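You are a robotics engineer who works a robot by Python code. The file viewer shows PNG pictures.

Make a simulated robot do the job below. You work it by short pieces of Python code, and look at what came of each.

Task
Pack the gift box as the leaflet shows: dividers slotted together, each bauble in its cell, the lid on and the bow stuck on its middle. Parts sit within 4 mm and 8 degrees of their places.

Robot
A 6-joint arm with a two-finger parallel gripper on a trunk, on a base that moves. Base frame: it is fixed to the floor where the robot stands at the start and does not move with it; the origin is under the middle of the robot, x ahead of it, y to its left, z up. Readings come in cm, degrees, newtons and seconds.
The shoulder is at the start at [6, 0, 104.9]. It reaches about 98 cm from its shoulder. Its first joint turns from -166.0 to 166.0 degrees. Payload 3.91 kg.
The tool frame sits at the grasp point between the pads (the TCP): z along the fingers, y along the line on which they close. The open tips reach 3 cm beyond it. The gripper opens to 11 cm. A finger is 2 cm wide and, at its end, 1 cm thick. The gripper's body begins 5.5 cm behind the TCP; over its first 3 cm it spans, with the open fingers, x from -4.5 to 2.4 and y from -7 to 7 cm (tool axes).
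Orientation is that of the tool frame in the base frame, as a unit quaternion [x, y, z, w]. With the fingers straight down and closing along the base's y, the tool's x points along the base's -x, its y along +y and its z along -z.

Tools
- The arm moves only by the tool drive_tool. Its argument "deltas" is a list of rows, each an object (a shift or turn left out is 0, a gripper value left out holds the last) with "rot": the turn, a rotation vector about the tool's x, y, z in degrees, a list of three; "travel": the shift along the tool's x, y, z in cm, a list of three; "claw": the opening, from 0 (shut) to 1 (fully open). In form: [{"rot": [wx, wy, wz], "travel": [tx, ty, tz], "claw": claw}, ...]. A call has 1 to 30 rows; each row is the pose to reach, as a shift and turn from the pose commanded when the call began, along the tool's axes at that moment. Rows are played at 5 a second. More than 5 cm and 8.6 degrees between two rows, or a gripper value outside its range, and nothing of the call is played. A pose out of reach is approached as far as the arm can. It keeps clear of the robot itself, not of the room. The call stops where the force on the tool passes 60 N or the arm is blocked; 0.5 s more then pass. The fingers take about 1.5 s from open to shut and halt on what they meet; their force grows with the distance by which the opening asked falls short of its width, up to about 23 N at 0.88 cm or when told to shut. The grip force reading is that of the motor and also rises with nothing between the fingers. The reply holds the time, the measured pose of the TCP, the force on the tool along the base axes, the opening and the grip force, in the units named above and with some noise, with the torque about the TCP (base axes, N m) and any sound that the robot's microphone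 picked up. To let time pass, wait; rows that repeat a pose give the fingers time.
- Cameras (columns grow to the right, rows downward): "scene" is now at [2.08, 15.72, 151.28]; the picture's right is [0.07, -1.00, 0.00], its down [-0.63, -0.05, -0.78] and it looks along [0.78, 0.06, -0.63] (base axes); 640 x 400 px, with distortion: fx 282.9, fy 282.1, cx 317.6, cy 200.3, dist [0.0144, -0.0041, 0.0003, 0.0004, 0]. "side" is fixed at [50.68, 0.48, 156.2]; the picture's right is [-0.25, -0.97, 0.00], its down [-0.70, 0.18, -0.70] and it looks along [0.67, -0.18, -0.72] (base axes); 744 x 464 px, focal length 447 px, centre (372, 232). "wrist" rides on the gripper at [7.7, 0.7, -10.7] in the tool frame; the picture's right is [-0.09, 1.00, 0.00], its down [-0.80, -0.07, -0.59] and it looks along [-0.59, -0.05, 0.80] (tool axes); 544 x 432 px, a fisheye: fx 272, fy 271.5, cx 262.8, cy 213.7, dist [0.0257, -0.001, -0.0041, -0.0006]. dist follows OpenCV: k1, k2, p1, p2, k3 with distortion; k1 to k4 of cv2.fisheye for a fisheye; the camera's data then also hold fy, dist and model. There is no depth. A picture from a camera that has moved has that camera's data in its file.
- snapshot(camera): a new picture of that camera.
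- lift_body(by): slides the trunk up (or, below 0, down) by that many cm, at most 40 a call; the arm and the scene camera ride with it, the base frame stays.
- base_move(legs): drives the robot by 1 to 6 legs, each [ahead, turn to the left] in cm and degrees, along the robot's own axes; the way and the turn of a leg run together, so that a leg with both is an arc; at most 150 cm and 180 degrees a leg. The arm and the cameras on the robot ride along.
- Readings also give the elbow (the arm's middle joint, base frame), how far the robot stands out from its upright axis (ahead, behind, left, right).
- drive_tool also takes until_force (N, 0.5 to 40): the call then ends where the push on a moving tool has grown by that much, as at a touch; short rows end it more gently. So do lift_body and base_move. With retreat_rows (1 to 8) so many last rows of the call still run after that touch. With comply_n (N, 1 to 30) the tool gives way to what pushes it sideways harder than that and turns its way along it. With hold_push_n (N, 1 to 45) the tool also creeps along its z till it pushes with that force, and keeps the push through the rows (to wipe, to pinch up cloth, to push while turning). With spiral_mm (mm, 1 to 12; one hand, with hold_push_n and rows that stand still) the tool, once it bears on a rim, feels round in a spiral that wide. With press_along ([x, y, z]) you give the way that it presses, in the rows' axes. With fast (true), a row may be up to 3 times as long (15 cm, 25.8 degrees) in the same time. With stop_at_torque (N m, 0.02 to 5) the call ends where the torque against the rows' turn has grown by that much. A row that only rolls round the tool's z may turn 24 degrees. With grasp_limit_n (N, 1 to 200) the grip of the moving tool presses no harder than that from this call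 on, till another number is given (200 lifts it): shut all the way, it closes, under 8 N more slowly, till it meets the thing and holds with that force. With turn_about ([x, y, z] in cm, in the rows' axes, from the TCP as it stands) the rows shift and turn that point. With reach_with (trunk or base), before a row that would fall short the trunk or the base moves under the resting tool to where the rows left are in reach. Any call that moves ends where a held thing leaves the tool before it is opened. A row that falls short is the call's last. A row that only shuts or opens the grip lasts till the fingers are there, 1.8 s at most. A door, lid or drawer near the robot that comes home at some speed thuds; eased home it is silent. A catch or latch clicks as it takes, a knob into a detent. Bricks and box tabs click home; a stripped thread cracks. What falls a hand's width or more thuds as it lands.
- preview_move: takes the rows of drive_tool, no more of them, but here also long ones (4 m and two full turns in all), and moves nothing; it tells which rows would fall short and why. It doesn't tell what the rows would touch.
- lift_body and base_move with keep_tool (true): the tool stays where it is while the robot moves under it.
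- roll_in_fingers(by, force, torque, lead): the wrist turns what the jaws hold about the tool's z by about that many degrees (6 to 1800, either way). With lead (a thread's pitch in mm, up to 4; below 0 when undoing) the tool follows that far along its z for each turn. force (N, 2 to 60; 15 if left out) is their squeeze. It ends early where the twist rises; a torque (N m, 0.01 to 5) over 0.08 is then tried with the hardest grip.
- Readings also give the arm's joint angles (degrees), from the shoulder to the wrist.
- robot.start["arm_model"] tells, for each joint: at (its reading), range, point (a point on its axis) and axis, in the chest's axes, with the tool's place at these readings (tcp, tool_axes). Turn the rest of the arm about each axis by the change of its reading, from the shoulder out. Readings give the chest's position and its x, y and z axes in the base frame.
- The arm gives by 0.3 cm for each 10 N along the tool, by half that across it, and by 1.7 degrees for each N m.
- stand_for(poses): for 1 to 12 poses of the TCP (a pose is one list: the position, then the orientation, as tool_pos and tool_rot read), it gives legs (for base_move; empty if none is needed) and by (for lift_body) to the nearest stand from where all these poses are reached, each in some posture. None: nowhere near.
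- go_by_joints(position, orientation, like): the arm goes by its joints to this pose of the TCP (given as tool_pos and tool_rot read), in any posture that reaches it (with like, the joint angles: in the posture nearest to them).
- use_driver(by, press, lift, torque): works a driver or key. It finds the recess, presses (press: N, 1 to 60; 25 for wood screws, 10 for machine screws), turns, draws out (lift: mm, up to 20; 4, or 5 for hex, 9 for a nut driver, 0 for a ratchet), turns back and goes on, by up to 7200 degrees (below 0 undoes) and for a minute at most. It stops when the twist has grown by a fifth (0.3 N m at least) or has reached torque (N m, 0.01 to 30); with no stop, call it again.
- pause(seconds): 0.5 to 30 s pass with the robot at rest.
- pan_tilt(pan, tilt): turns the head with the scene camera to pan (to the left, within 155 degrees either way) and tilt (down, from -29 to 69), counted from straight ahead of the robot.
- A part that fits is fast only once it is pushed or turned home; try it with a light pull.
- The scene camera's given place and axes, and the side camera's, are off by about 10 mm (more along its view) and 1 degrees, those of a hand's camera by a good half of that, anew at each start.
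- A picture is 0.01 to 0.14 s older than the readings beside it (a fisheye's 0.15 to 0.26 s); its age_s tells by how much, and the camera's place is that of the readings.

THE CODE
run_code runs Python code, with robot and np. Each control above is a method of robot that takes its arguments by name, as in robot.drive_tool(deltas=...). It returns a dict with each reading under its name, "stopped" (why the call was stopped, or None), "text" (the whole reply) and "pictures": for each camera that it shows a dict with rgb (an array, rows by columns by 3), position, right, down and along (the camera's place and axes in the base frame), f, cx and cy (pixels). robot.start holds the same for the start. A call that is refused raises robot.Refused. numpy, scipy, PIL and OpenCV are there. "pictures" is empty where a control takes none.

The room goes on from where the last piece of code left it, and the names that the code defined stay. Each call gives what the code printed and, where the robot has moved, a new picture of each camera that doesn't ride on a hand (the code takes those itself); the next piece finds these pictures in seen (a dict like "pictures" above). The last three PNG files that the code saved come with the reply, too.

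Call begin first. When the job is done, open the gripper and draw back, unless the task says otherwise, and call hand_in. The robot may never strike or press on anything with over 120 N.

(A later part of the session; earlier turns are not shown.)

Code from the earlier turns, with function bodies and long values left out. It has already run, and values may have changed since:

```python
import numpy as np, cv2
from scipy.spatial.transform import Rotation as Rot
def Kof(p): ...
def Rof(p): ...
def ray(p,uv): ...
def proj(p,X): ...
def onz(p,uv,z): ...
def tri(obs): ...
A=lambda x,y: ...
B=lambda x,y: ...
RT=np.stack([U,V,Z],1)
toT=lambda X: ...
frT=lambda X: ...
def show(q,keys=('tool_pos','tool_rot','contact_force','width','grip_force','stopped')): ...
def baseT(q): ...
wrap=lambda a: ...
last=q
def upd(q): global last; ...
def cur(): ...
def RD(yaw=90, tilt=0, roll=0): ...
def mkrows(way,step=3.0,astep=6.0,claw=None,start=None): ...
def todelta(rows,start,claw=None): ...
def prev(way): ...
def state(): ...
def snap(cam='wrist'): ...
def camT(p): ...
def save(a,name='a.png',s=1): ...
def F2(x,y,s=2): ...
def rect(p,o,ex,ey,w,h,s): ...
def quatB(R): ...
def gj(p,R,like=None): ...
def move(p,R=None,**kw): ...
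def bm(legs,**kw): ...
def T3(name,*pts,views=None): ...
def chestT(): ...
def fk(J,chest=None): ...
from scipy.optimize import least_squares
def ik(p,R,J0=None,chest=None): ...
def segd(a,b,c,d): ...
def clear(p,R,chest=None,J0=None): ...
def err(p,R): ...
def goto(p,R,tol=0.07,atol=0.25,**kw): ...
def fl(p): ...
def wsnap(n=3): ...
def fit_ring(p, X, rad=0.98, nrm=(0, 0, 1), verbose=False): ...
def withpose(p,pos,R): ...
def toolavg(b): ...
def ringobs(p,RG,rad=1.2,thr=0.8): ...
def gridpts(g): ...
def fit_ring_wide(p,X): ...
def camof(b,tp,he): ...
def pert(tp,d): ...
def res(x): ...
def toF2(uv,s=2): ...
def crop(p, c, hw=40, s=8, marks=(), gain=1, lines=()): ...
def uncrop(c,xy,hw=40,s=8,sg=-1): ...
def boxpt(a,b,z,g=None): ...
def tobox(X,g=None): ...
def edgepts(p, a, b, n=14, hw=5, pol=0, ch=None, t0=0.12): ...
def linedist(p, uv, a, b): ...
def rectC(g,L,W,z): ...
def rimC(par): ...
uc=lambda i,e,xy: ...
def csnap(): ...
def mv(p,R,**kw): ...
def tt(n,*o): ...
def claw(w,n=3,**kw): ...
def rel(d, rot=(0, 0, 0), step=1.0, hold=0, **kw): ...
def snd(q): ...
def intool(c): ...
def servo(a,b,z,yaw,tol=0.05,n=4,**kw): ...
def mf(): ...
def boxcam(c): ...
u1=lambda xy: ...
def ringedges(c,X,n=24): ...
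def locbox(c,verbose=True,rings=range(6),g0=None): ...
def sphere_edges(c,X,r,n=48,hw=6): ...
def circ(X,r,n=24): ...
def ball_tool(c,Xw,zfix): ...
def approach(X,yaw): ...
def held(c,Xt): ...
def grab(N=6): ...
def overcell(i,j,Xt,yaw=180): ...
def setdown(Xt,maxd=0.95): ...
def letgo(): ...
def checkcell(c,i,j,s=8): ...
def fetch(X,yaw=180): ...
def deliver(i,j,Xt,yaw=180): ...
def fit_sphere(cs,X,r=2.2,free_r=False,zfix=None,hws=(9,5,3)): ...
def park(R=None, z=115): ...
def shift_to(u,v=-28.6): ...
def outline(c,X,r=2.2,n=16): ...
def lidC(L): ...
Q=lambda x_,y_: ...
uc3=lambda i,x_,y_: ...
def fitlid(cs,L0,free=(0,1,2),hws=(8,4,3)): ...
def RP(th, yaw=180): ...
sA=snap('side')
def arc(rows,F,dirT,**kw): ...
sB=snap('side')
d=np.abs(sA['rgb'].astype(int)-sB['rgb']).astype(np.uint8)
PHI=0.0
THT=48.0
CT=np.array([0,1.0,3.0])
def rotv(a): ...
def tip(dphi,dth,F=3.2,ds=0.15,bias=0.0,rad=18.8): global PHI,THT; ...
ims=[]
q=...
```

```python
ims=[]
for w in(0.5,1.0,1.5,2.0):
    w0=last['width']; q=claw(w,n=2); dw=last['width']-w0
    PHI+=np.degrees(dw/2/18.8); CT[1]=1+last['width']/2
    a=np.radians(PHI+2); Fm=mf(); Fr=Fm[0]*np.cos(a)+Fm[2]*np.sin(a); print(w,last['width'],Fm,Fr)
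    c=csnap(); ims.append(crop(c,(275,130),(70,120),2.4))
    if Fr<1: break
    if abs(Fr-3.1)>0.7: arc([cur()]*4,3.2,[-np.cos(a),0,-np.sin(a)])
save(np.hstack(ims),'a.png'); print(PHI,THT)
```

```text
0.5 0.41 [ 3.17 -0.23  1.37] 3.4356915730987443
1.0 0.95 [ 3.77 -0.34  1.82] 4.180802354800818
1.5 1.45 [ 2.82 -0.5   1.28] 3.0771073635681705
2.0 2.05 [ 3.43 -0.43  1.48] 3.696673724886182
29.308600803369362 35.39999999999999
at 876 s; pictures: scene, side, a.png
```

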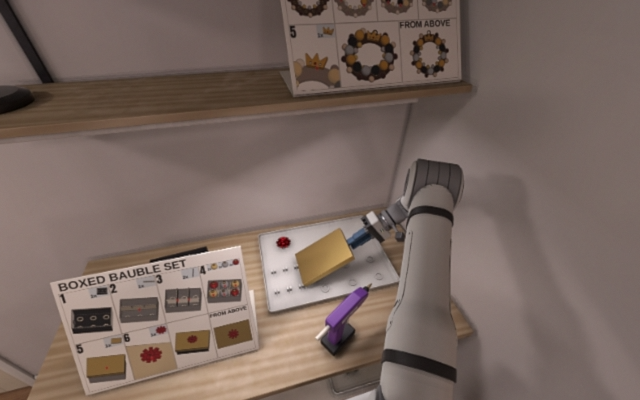

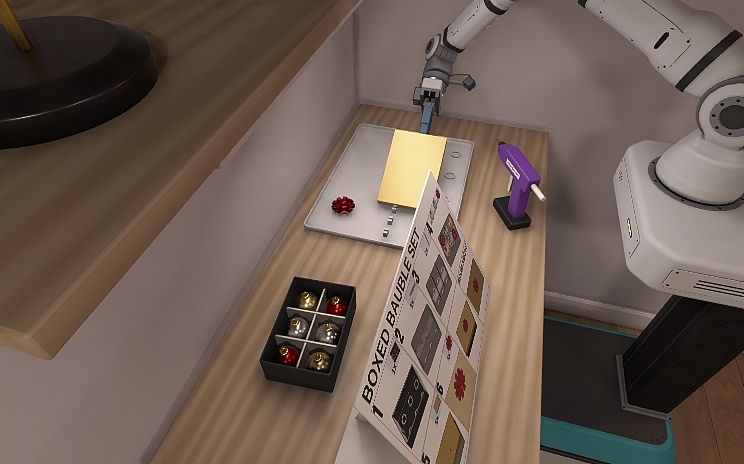

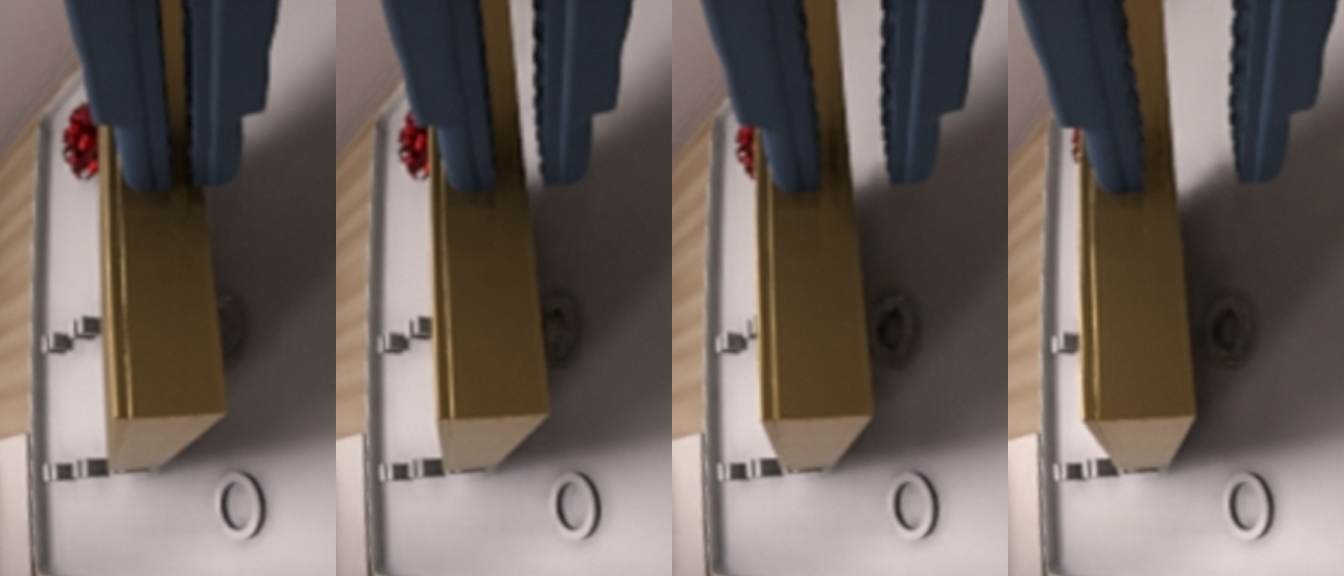

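```python
tip(2.5,-3.6)
CT[1]=last['width']/2; PHI-=2.8   # contact passes to the finger's inner corner; tip() adds 2 degrees
ims=[]
for i in range(4):
    q=tip(3.5,-4.8); c=csnap(); ims.append(crop(c,(265,130),(70,120),2.4))
    if q['stopped'] or np.linalg.norm(mf())<1.2: break
PHI+=2.8
save(np.hstack(ims),'a.png'); state(); save(fl(c),'b.png',2)
```

```text
phi 31.808600803369362 th 31.5 C [87.95 31.45 94.01] pivot [72.33 31.45 83.55] Frad 3.11 Ftan -0.57 Fv 0.58
phi 32.50860080336936 th 26.5 C [87.87 31.44 94.15] pivot [72.37 31.44 83.5 ] Frad 2.54 Ftan -0.35 Fv -0.36
phi 36.00860080336936 th 22.0 C [87.32 31.67 95.05] pivot [72.51 31.67 83.47] Frad 2.71 Ftan -0.15 Fv -0.25
phi 39.50860080336936 th 17.4 C [86.53 31.44 95.91] pivot [72.45 31.44 83.45] Frad 2.46 Ftan -0.19 Fv -0.4
phi 43.00860080336936 th 12.4 C [85.61 31.5  96.84] pivot [72.31 31.5  83.54] Frad 3.01 Ftan -0.13 Fv 0.67
T [88.76 31.48 96.48] z [-0.98  0.   -0.22] y [-0.22  0.    0.98] F [2.62 1.05 1.9 ] w 2.08 0.8 J [32.7, 69.6, 0.0, 73.8, 56.8, 97.8, -59.3] elb [ 95.55  10.1  128.28]
at 898 s; pictures: scene, side, a.png, b.png
```

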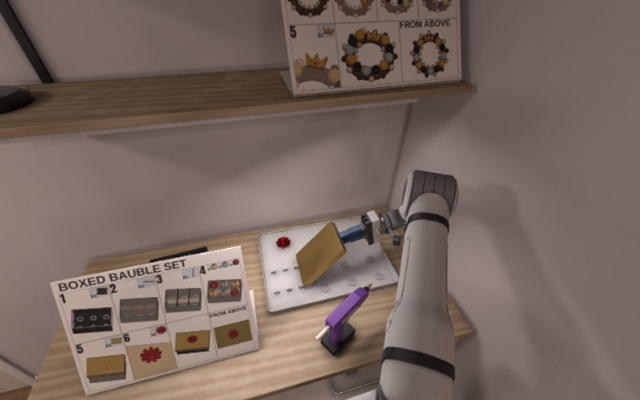

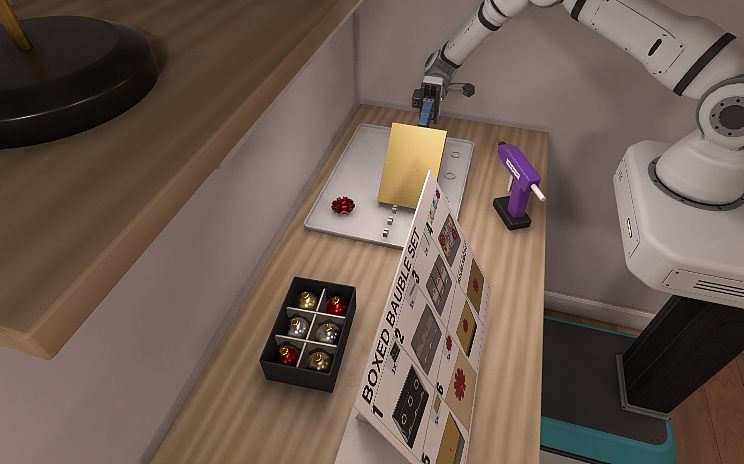

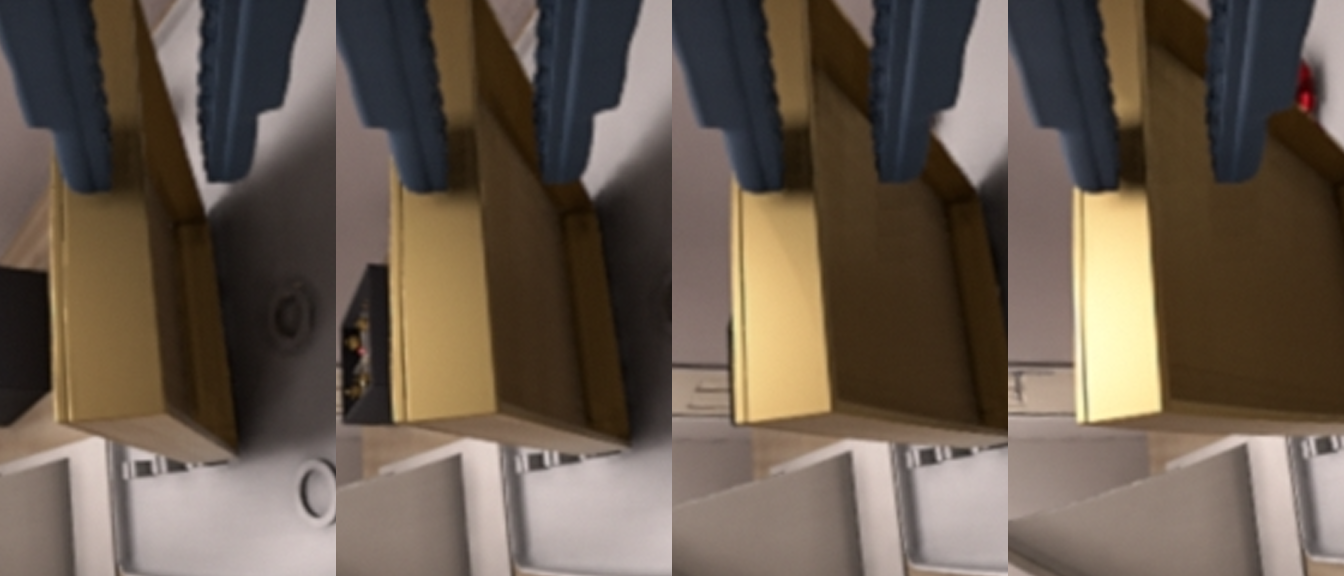

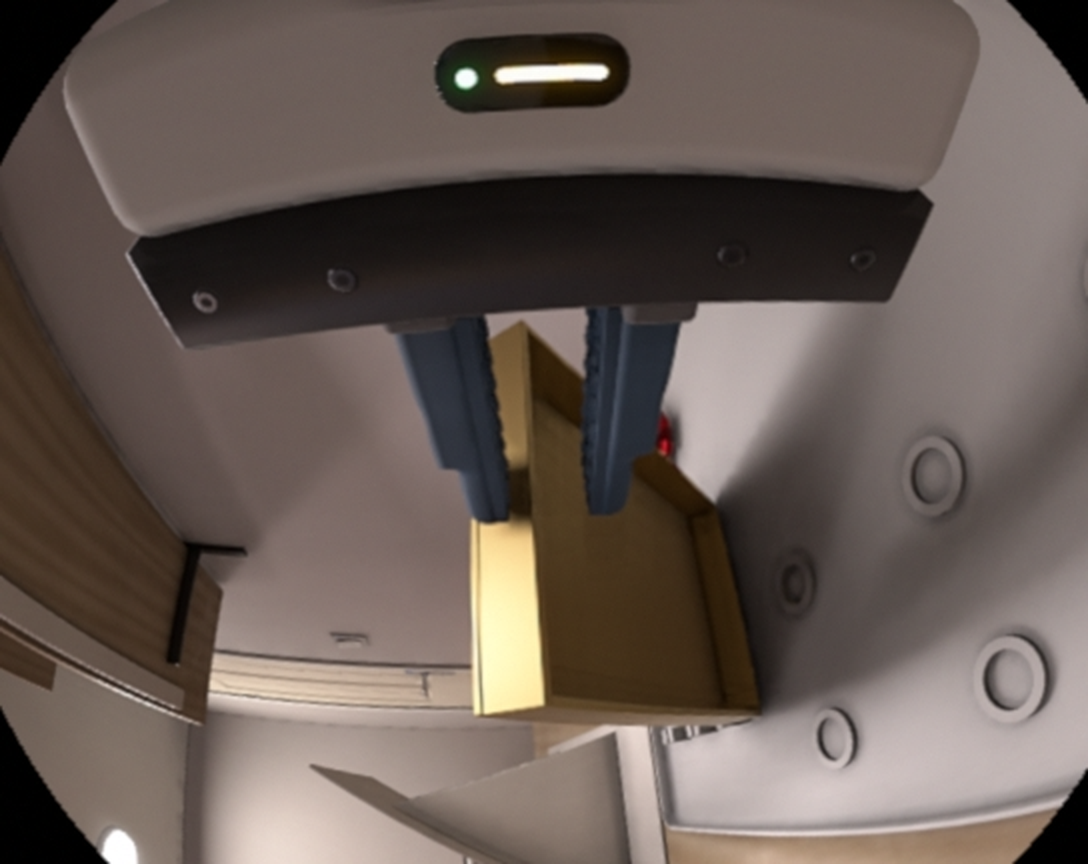

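```python
def relt(d,rot=(0,0,0),**kw):
    R=cur()[1]; return rel(R@np.array(d,float),R@np.array(rot,float),**kw)
ims=[]
for i in range(3):
    q=relt([0,0.25,0],step=0.06); snd(q); print(mf()); c=csnap(); ims.append(crop(c,(255,130),(90,120),2.6))
save(np.hstack(ims),'a.png'); state()
```

```text
[ 0.22 -0.18  0.38]
[ 0.14  0.39 -0.3 ]
[ 0.06  0.39 -0.22]
T [88.7  31.41 97.2 ] z [-0.98  0.   -0.22] y [-0.22  0.    0.98] F [ 0.16 -0.48 -0.3 ] w 2.08 0.3 J [32.5, 68.6, 0.0, 74.5, 56.8, 97.8, -59.1] elb [ 95.17   9.97 129.09]
at 906 s; pictures: scene, side, a.png
```

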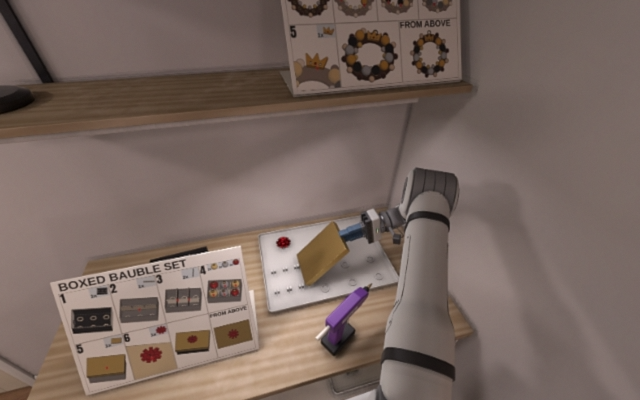

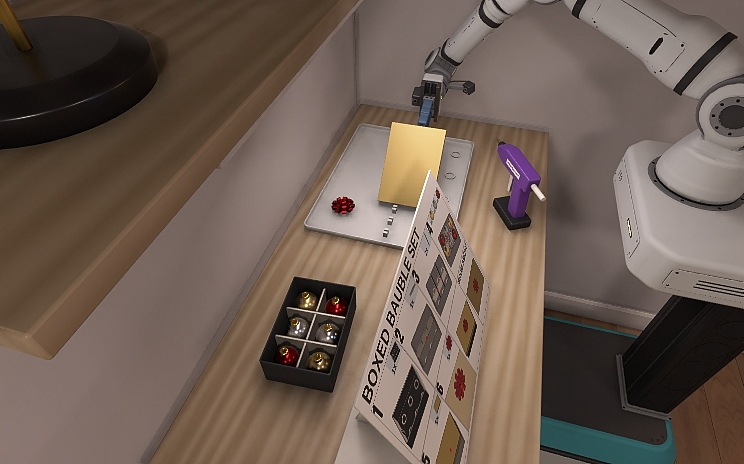

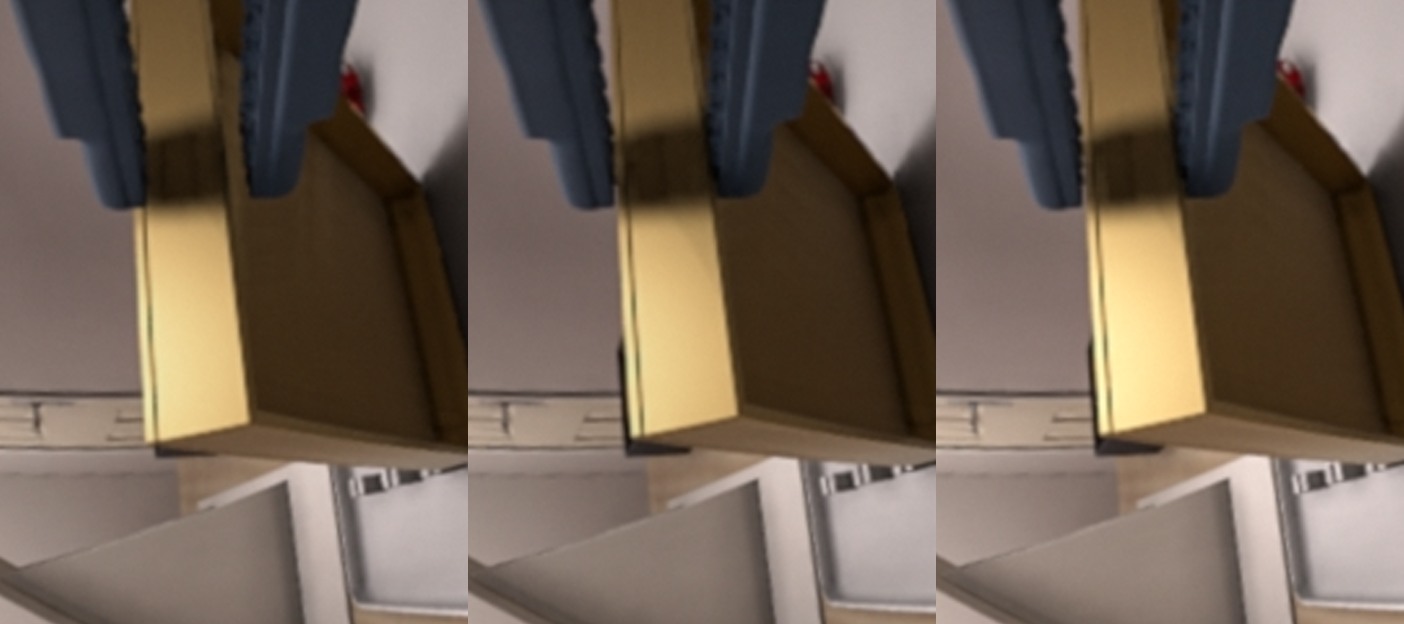

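```python
LL,LWd,LH=18.78,12.9,2.1
# lid frame: origin at the middle of the skirt's bottom plane, x along (toward the hand), z up
def lidV(T,i,j,k): return T[0]+T[1]@np.array([i*LL/2,j*LWd/2,k*LH])
def lidedges(T):
    E=[]
    for k in(0,1):
        for s_ in(-1,1): E+= [(lidV(T,s_,-1,k),lidV(T,s_,1,k)),(lidV(T,-1,s_,k),lidV(T,1,s_,k))]
    return E+[(lidV(T,i,j,0),lidV(T,i,j,1)) for i in(-1,1) for j in(-1,1)]
def fitpts(obs,T0):
    def f(x):
        T=(T0[0]+x[:3],Rot.from_rotvec(x[3:],degrees=True).as_matrix()@T0[1])
        return np.concatenate([proj(c,lidV(T,*ijk))-uv for c,ijk,uv in obs]+[x*0.01])
    s=least_squares(f,np.zeros(6));x=s.x
    return (T0[0]+x[:3],Rot.from_rotvec(x[3:],degrees=True).as_matrix()@T0[1]),s.fun[:-6]
def eul(R): return Rot.from_matrix(R).as_euler('ZYX',degrees=True)
c=csnap(); Rl=rotv(42); T0=(np.array([73.2,31.8,82.45])+Rl@[LL/2,0,0],Rl)
save(np.hstack([crop(c,(230,170),(115,115),3,gain=1.5),crop(c,(230,170),(115,115),3,gain=1.5,lines=lidedges(T0))]),'a.png')
```

```text
at 907 s; pictures: scene, side, a.png
```

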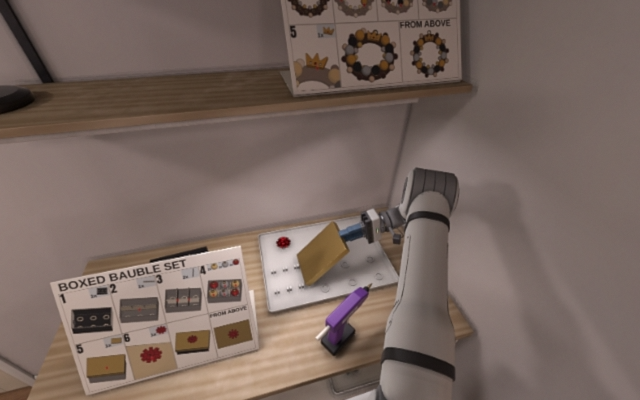

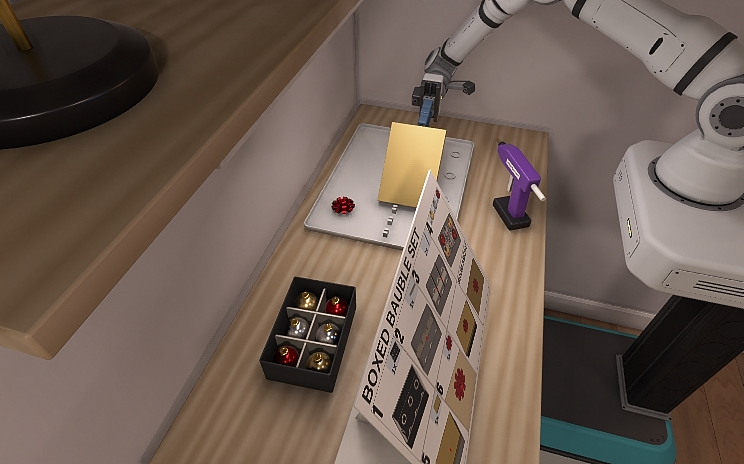

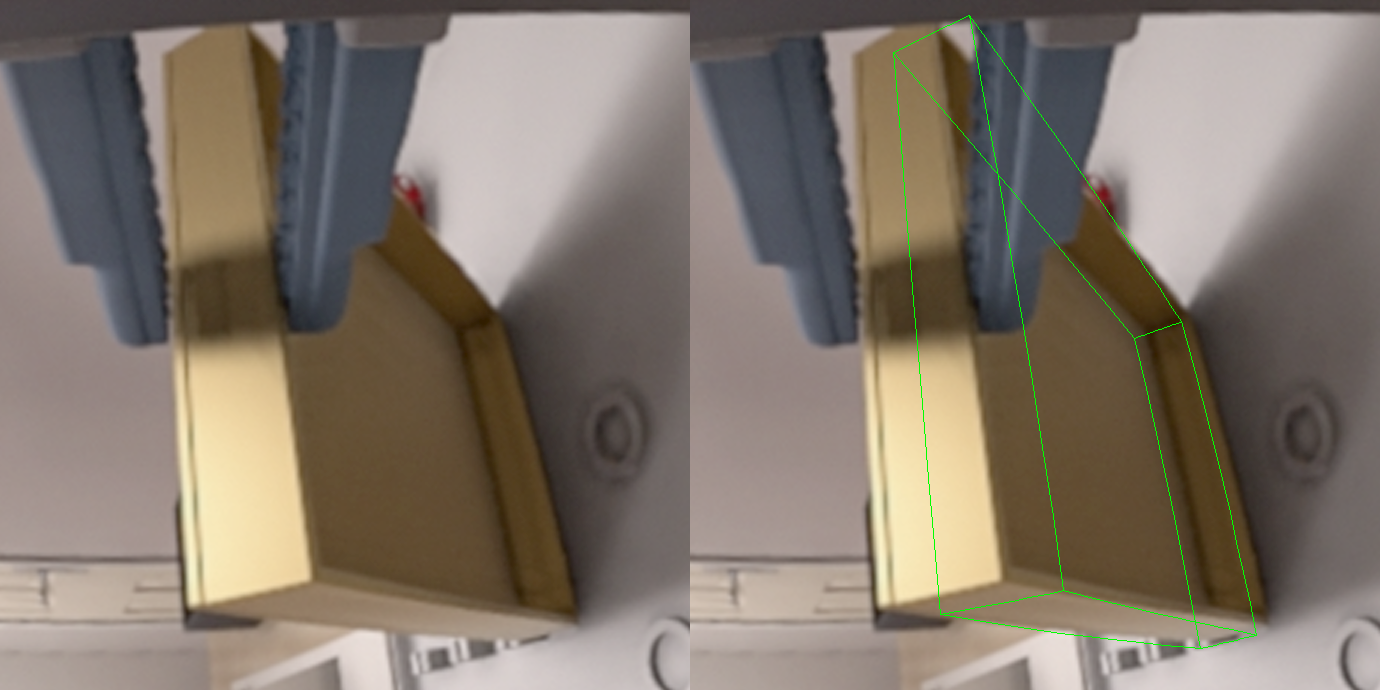

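```python
uu=lambda x_,y_:uncrop((230,170),(x_,y_),(115,115),3)
TL,r_=fitpts([(c,(1,-1,1),uu(187,607)),(c,(1,-1,0),uu(310,581)),(c,(1,1,1),uu(163,53)),(c,(-1,1,0),uu(499,312)),(c,(-1,-1,0),uu(578,623))],T0)
print(TL[0],eul(TL[1]),r_); p,R=c['tool']
print('base',lidV(TL,-1,-1,0),lidV(TL,-1,1,0),'edge',lidV(TL,1,0,0),'in tool',R.T@(lidV(TL,1,0,0)-p),R.T@(lidV(TL,1,0,1)-p))
```

```text
[80.53 31.97 89.27] [  0.43 -46.16   0.3 ] [-1.59  0.31  1.31 -0.25  0.03  0.25  0.64  0.82 -0.36 -1.17]
base [74.1  25.47 82.48] [73.96 38.37 82.52] edge [87.04 32.01 96.05] in tool [-0.65 -0.75  1.92] [-0.62  1.    3.08]
at 907 s; pictures: none, as the robot has not moved
```

```python
for w in(2.7,3.3,3.9):
    dw=w-last['width']
    q=upd(robot.drive_tool(deltas=[{'travel':[0,dw/4,0],'claw':w/11.01},{'travel':[0,dw/2,0],'claw':w/11.01}])); snd(q)
print(last['width']); c1=csnap()
def arc2(E,Pv,dphi,dth,n=20,**kw):
    p,R=cur(); Cc=p+R@E; rows=[]
    for i in range(1,n+1):
        t=i/n; Ci=Pv+rotv(dphi*t)@(Cc-Pv); Ri=rotv(dth*t)@R; rows.append((Ci-Ri@E,Ri))
    q=upd(robot.drive_tool(deltas=todelta(rows,(p,R)),**kw)); snd(q)
    if q['stopped']: print('STOP',q['stopped'])
    return q
Pv=np.array([74.03,31.9,82.48]); E=np.array([0,-last['width']/2,1.85])
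arc2(E,Pv,-9,8,until_force=3); c2=csnap(); print(mf())
arc2(E,Pv,-8,8,until_force=3); c3=csnap(); print(mf()); state()
save(np.hstack([crop(k,(250,160),(80,110),3,gain=1.5) for k in(c1,c2,c3)]),'a.png')
```

```text
3.87
[-0.02 -0.14 -0.45]
[ 0.04  0.06 -0.42]
T [90.99 31.42 93.99] z [-0.88  0.   -0.48] y [-0.48  0.    0.88] F [-0.07 -0.27  0.  ] w 3.87 0.3 J [32.8, 66.4, 0.0, 75.1, 48.3, 85.3, -58.1] elb [ 95.35   9.41 130.24]
at 921 s; pictures: scene, side, a.png
```

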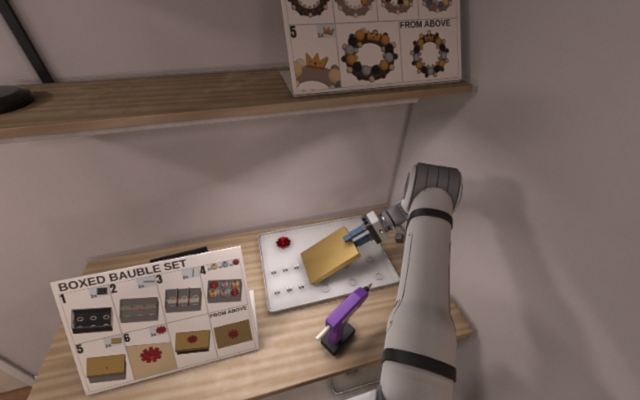

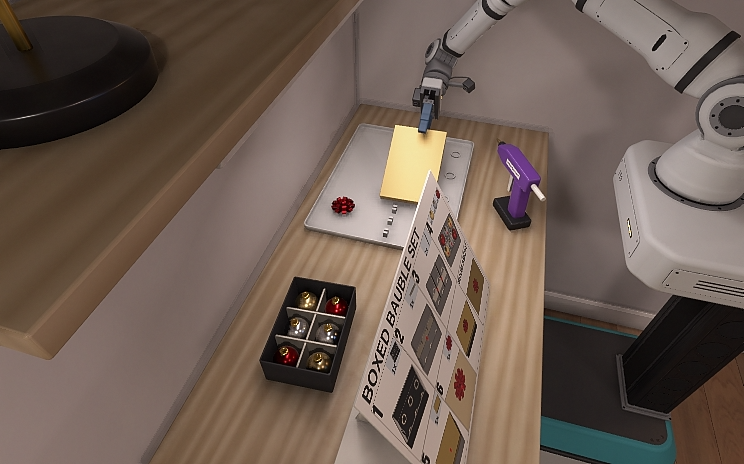

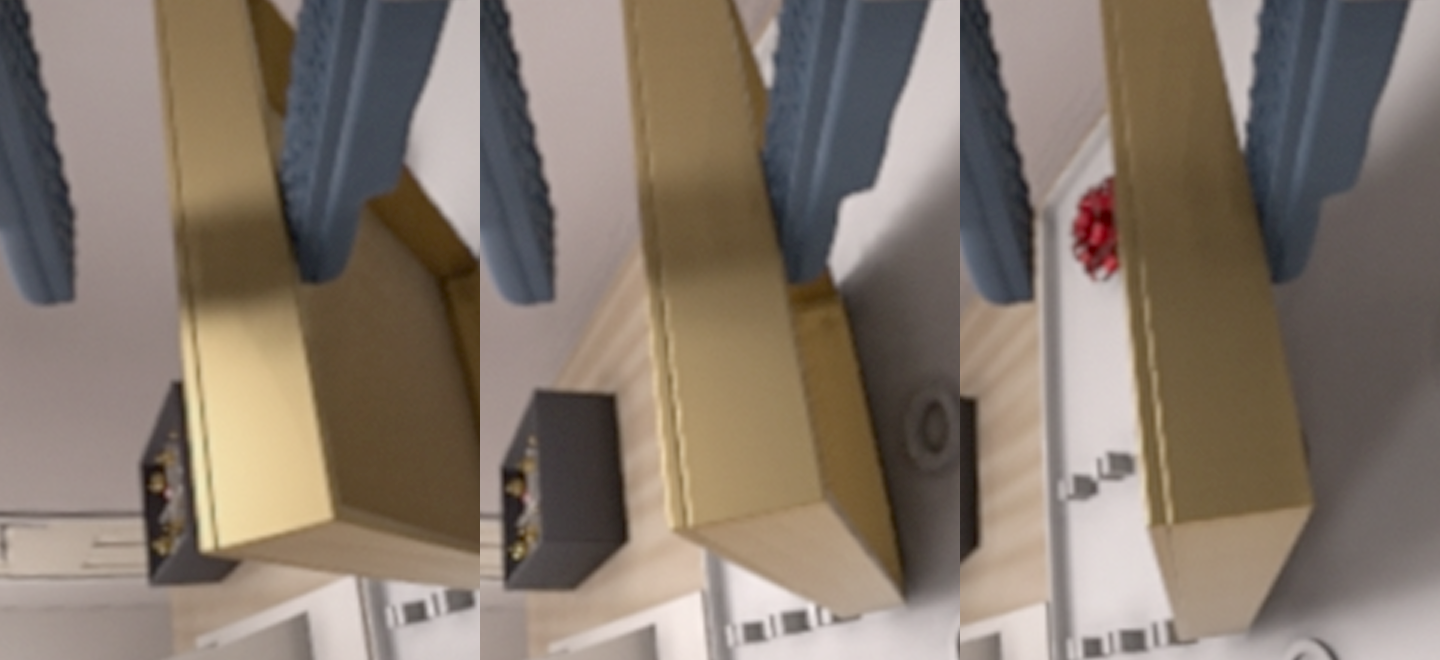

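```python
def inT(c,T): p,R=c['tool']; return R.T@(T[0]-p),R.T@T[1]
u4=lambda x_,y_:uncrop((250,160),(x_-960,y_),(80,110),3)
Rl=rotv(29); T0=(Pv+Rl@[LL/2,0,0],Rl)
TL,r_=fitpts([(c3,(1,-1,1),u4(1148,527)),(c3,(1,-1,0),u4(1312,505)),(c3,(-1,-1,1),u4(1177,640)),(c3,(-1,-1,0),u4(1247,632))],T0)
print(TL[0],eul(TL[1]),r_)
def fitedges(cs,T0,edges,hws=(4,2.5),thr=3,pw=(0.5,0.3)):
    T=T0
    for hw in hws:
        E=[]
        for c in cs:
            for a,b,t0,t1 in edges:
                A_,B_=lidV(T,*a),lidV(T,*b)
                e=[u for u,s_ in edgepts(c,A_+(B_-A_)*t0,A_+(B_-A_)*t1,n=12,hw=hw,ch=(1,0.3,-1),t0=0.02) if s_>thr and u[1]<262]
                if len(e)>3: E.append((c,a,b,np.array(e)))
        def f(x):
            Tn=(T0[0]+x[:3],Rot.from_rotvec(x[3:],degrees=True).as_matrix()@T0[1])
            return np.concatenate([linedist(c,e,lidV(Tn,*a),lidV(Tn,*b))/0.4 for c,a,b,e in E]+[x[:3]*pw[0],x[3:]*pw[1]])
        s=least_squares(f,np.zeros(6),loss='cauchy');x=s.x
        T=(T0[0]+x[:3],Rot.from_rotvec(x[3:],degrees=True).as_matrix()@T0[1])
    print('edges',len(E),'med px',round(np.median(abs(s.fun))*.4,2)); return T
print('base',lidV(TL,-1,-1,0),lidV(TL,-1,1,0),'in tool',[c3['tool'][1].T@(lidV(TL,1,0,k)-c3['tool'][0]) for k in(0,1)])
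save(np.hstack([crop(c3,(250,150),(90,130),3.5,gain=1.5),crop(c3,(250,150),(90,130),3.5,gain=1.5,lines=lidedges(TL))]),'a.png')
```

```text
[83.71 31.96 87.67] [  0.82 -30.66   0.6 ] [ 0.18  0.03 -0.19 -0.02 -1.34  0.02  1.34 -0.05]
base [75.76 25.39 82.82] [75.51 38.29 82.94] in tool [array([-0.58, -1.71,  0.1 ]), array([-0.54,  0.39,  0.18])]
at 921 s; pictures: a.png
```

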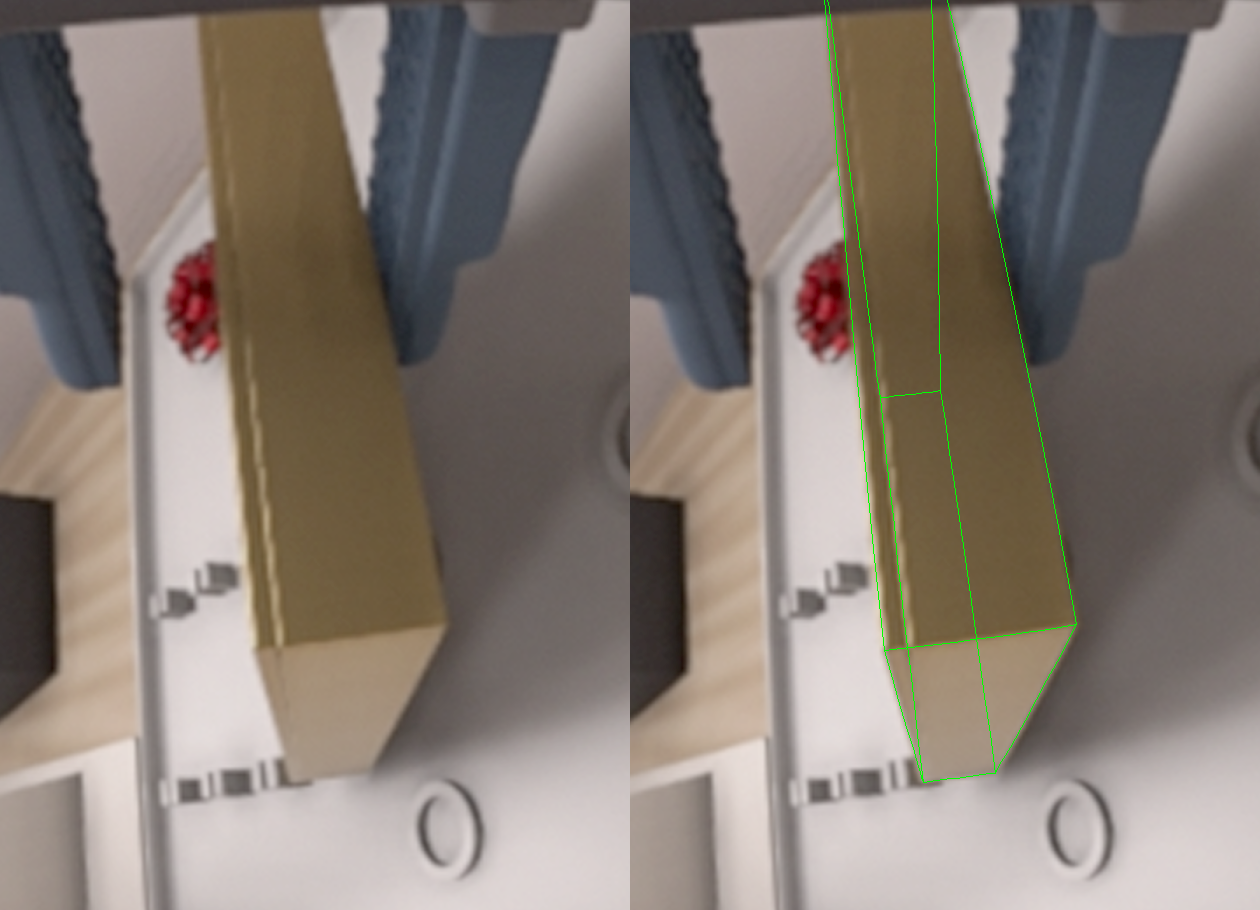

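```python
def cfit(c,obs,w,phi0):
    p,R=c['tool']
    def mk(x):
        Rl=Rot.from_euler('z',x[2],degrees=True).as_matrix()@rotv(x[3]); return (np.array([x[0],x[1],82.43])+Rl@[LL/2,0,0],Rl)
    def f(x):
        global LH
        LH=x[4];T=mk(x)
        return np.concatenate([proj(c,lidV(T,*ijk))-uv for ijk,uv in obs]+[[((R.T@(lidV(T,1,0,0)-p))[1]+w/2)/0.1]])
    s=least_squares(f,[74,31.9,0,phi0,2.1]);f(s.x);T=mk(s.x);print(s.x,s.fun,'edge in tool',R.T@(lidV(T,1,0,0)-p));return T
cfit(c,[((1,-1,1),uu(187,607)),((1,-1,0),uu(310,581)),((1,1,1),uu(163,53)),((-1,1,0),uu(499,312)),((-1,-1,0),uu(578,623))],2.08,45)
u5=lambda x_,y_:uncrop((250,150),(x_,y_),(90,130),3.5)
TL=cfit(c3,[((1,-1,1),u5(257,650)),((1,-1,0),u5(447,624)),((-1,-1,1),u5(289,780)),((-1,-1,0),u5(371,773))],3.87,30)
```

```text
[73.95 31.98  0.2  45.87  2.3 ] [-0.18  0.24 -0.73 -0.03  0.08 -0.46  0.22  1.17  0.08 -0.72  1.63] edge in tool [-0.66 -0.88  1.96]
[75.16 31.89  1.07 30.57  2.22] [ 0.36  0.3  -0.46 -0.26 -0.88 -0.28  1.1   0.24  0.23] edge in tool [-0.7  -1.91  0.73]
at 921 s; pictures: none, as the robot has not moved
```

```python
LH=2.24
Pv=np.array([75.16,31.9,82.4]); E=np.array([0,-last['width']/2,0.73])
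arc2(E,Pv,-4.3,0,n=10,until_force=3)
for w in(3.3,2.8,2.4): claw(w,n=2,grasp_limit_n=7)
q=claw(0,n=5,grasp_limit_n=7); print(last['width'],last['grip_force'],mf()); c4=csnap()
q=claw(0,n=5,grasp_limit_n=22); print(last['width'],last['grip_force'],mf()); c5=csnap(); state()
save(np.hstack([crop(k,(260,150),(70,130),3.5,gain=1.5) for k in(c4,c5)]),'a.png')
```

```text
2.27 6.4 [ 0.2  -0.32  0.2 ]
2.22 22.3 [-0.26 -0.31 -0.03]
T [91.77 31.57 92.75] z [-0.88  0.   -0.47] y [-0.47  0.    0.88] F [0.38 0.34 0.  ] w 2.22 22.4 J [33.3, 68.3, 0.0, 73.3, 48.0, 85.6, -58.4] elb [ 95.69   9.43 129.08]
at 932 s; pictures: scene, side, a.png
```

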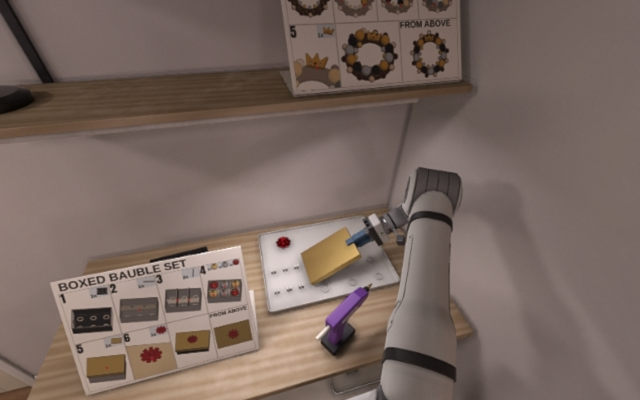

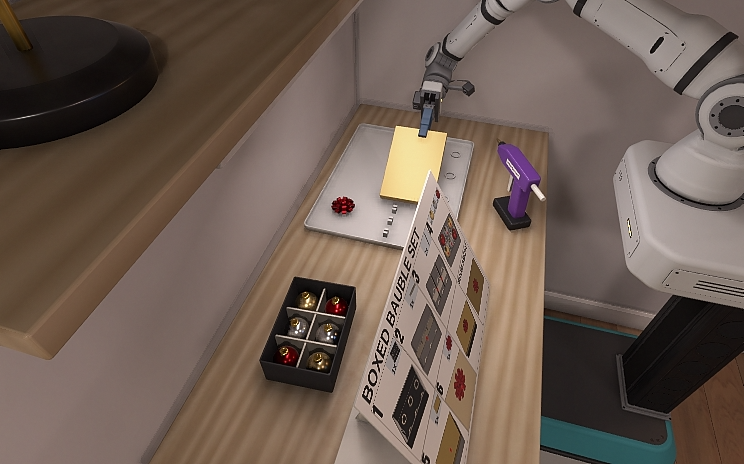

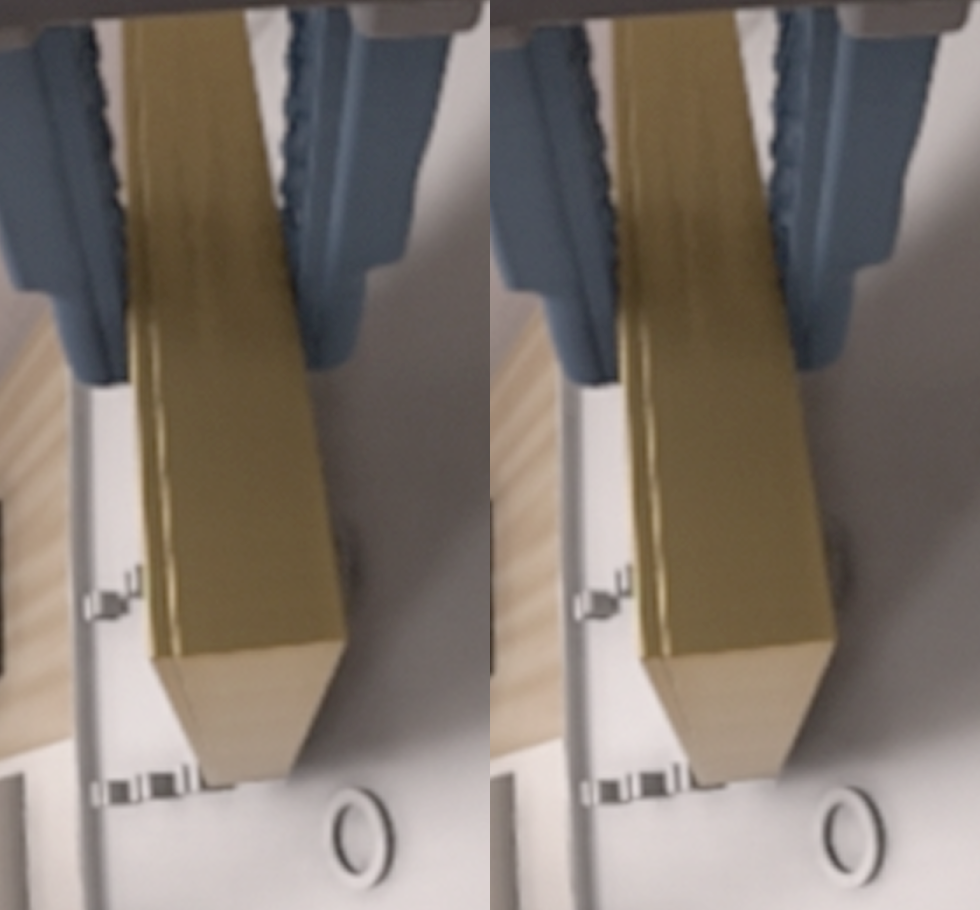

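```python
LH=2.3
q=rel([0,0,2],step=0.3); snd(q); c6=csnap(); print(last['width'],mf())
upd(robot.pause(seconds=15)); c7=csnap(); print(last['width'],mf())
save(np.hstack([crop(k,(260,150),(65,130),3.5,gain=1.5) for k in(c5,c6,c7)]),'a.png')
```

```text
2.22 [-0.14 -0.18 -0.42]
2.21 [-0.08 -0.04 -0.6 ]
at 951 s; pictures: scene, side, a.png
```

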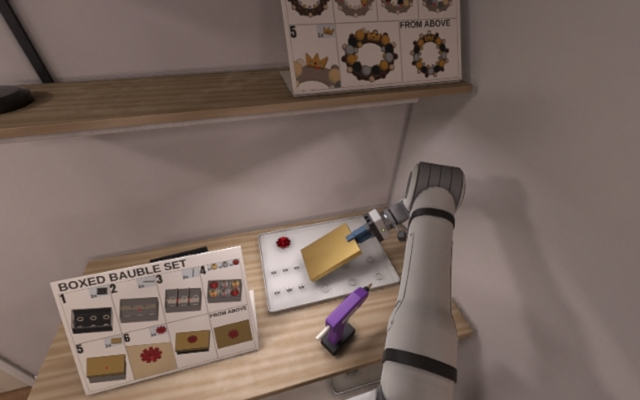

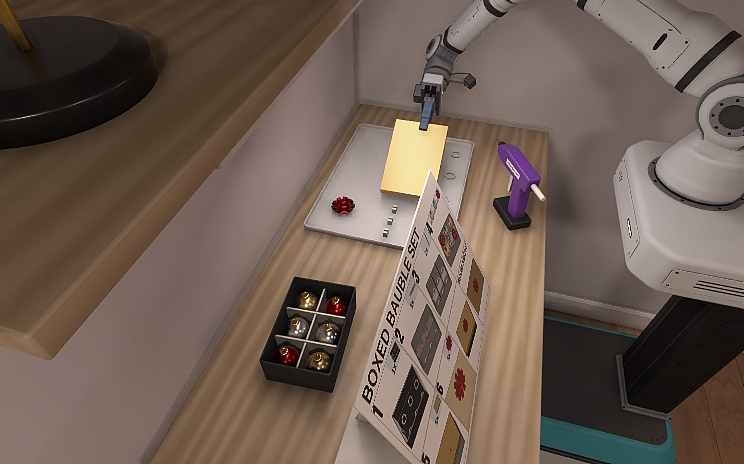

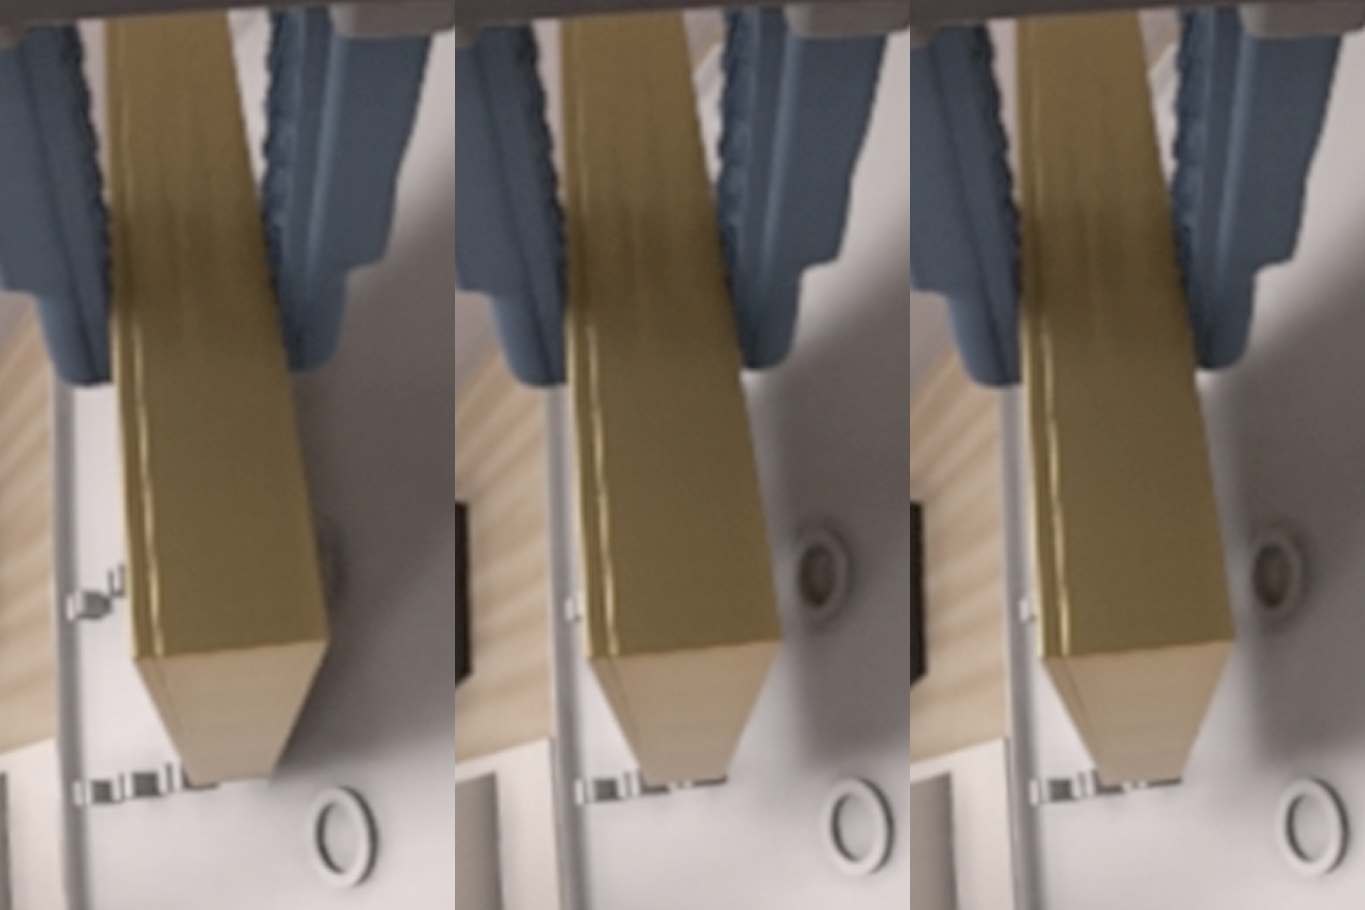

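```python
print(prev([([86,34,98],RP(14)),([75,42,98],RP(14,184.1))]))
mv([86,34,98],RP(14),step=1.0,astep=2); mv([70,42.5,98],RP(14,184.1),step=1.5,astep=2); state()
c8=csnap(); sc=camT(robot.snapshot(camera='scene')['pictures']['scene']); sd=snap('side')
save(np.hstack([crop(c8,(255,95),(42,42),10,gain=1.5),crop(c8,(258,55),(28,42),10,gain=1.5)]),'a.png'); save(fl(c8),'b.png',2)
```

```text
every row is in reach
T [69.96 42.66 97.97] z [-0.97 -0.07 -0.24] y [-0.24 -0.02  0.97] F [-0.66 -0.26 -0.7 ] w 2.21 21.2 J [13.2, 72.8, 0.0, 61.8, 68.2, 91.8, -46.9] elb [ 83.42  15.53 126.02]
at 958 s; pictures: scene, side, a.png, b.png
```

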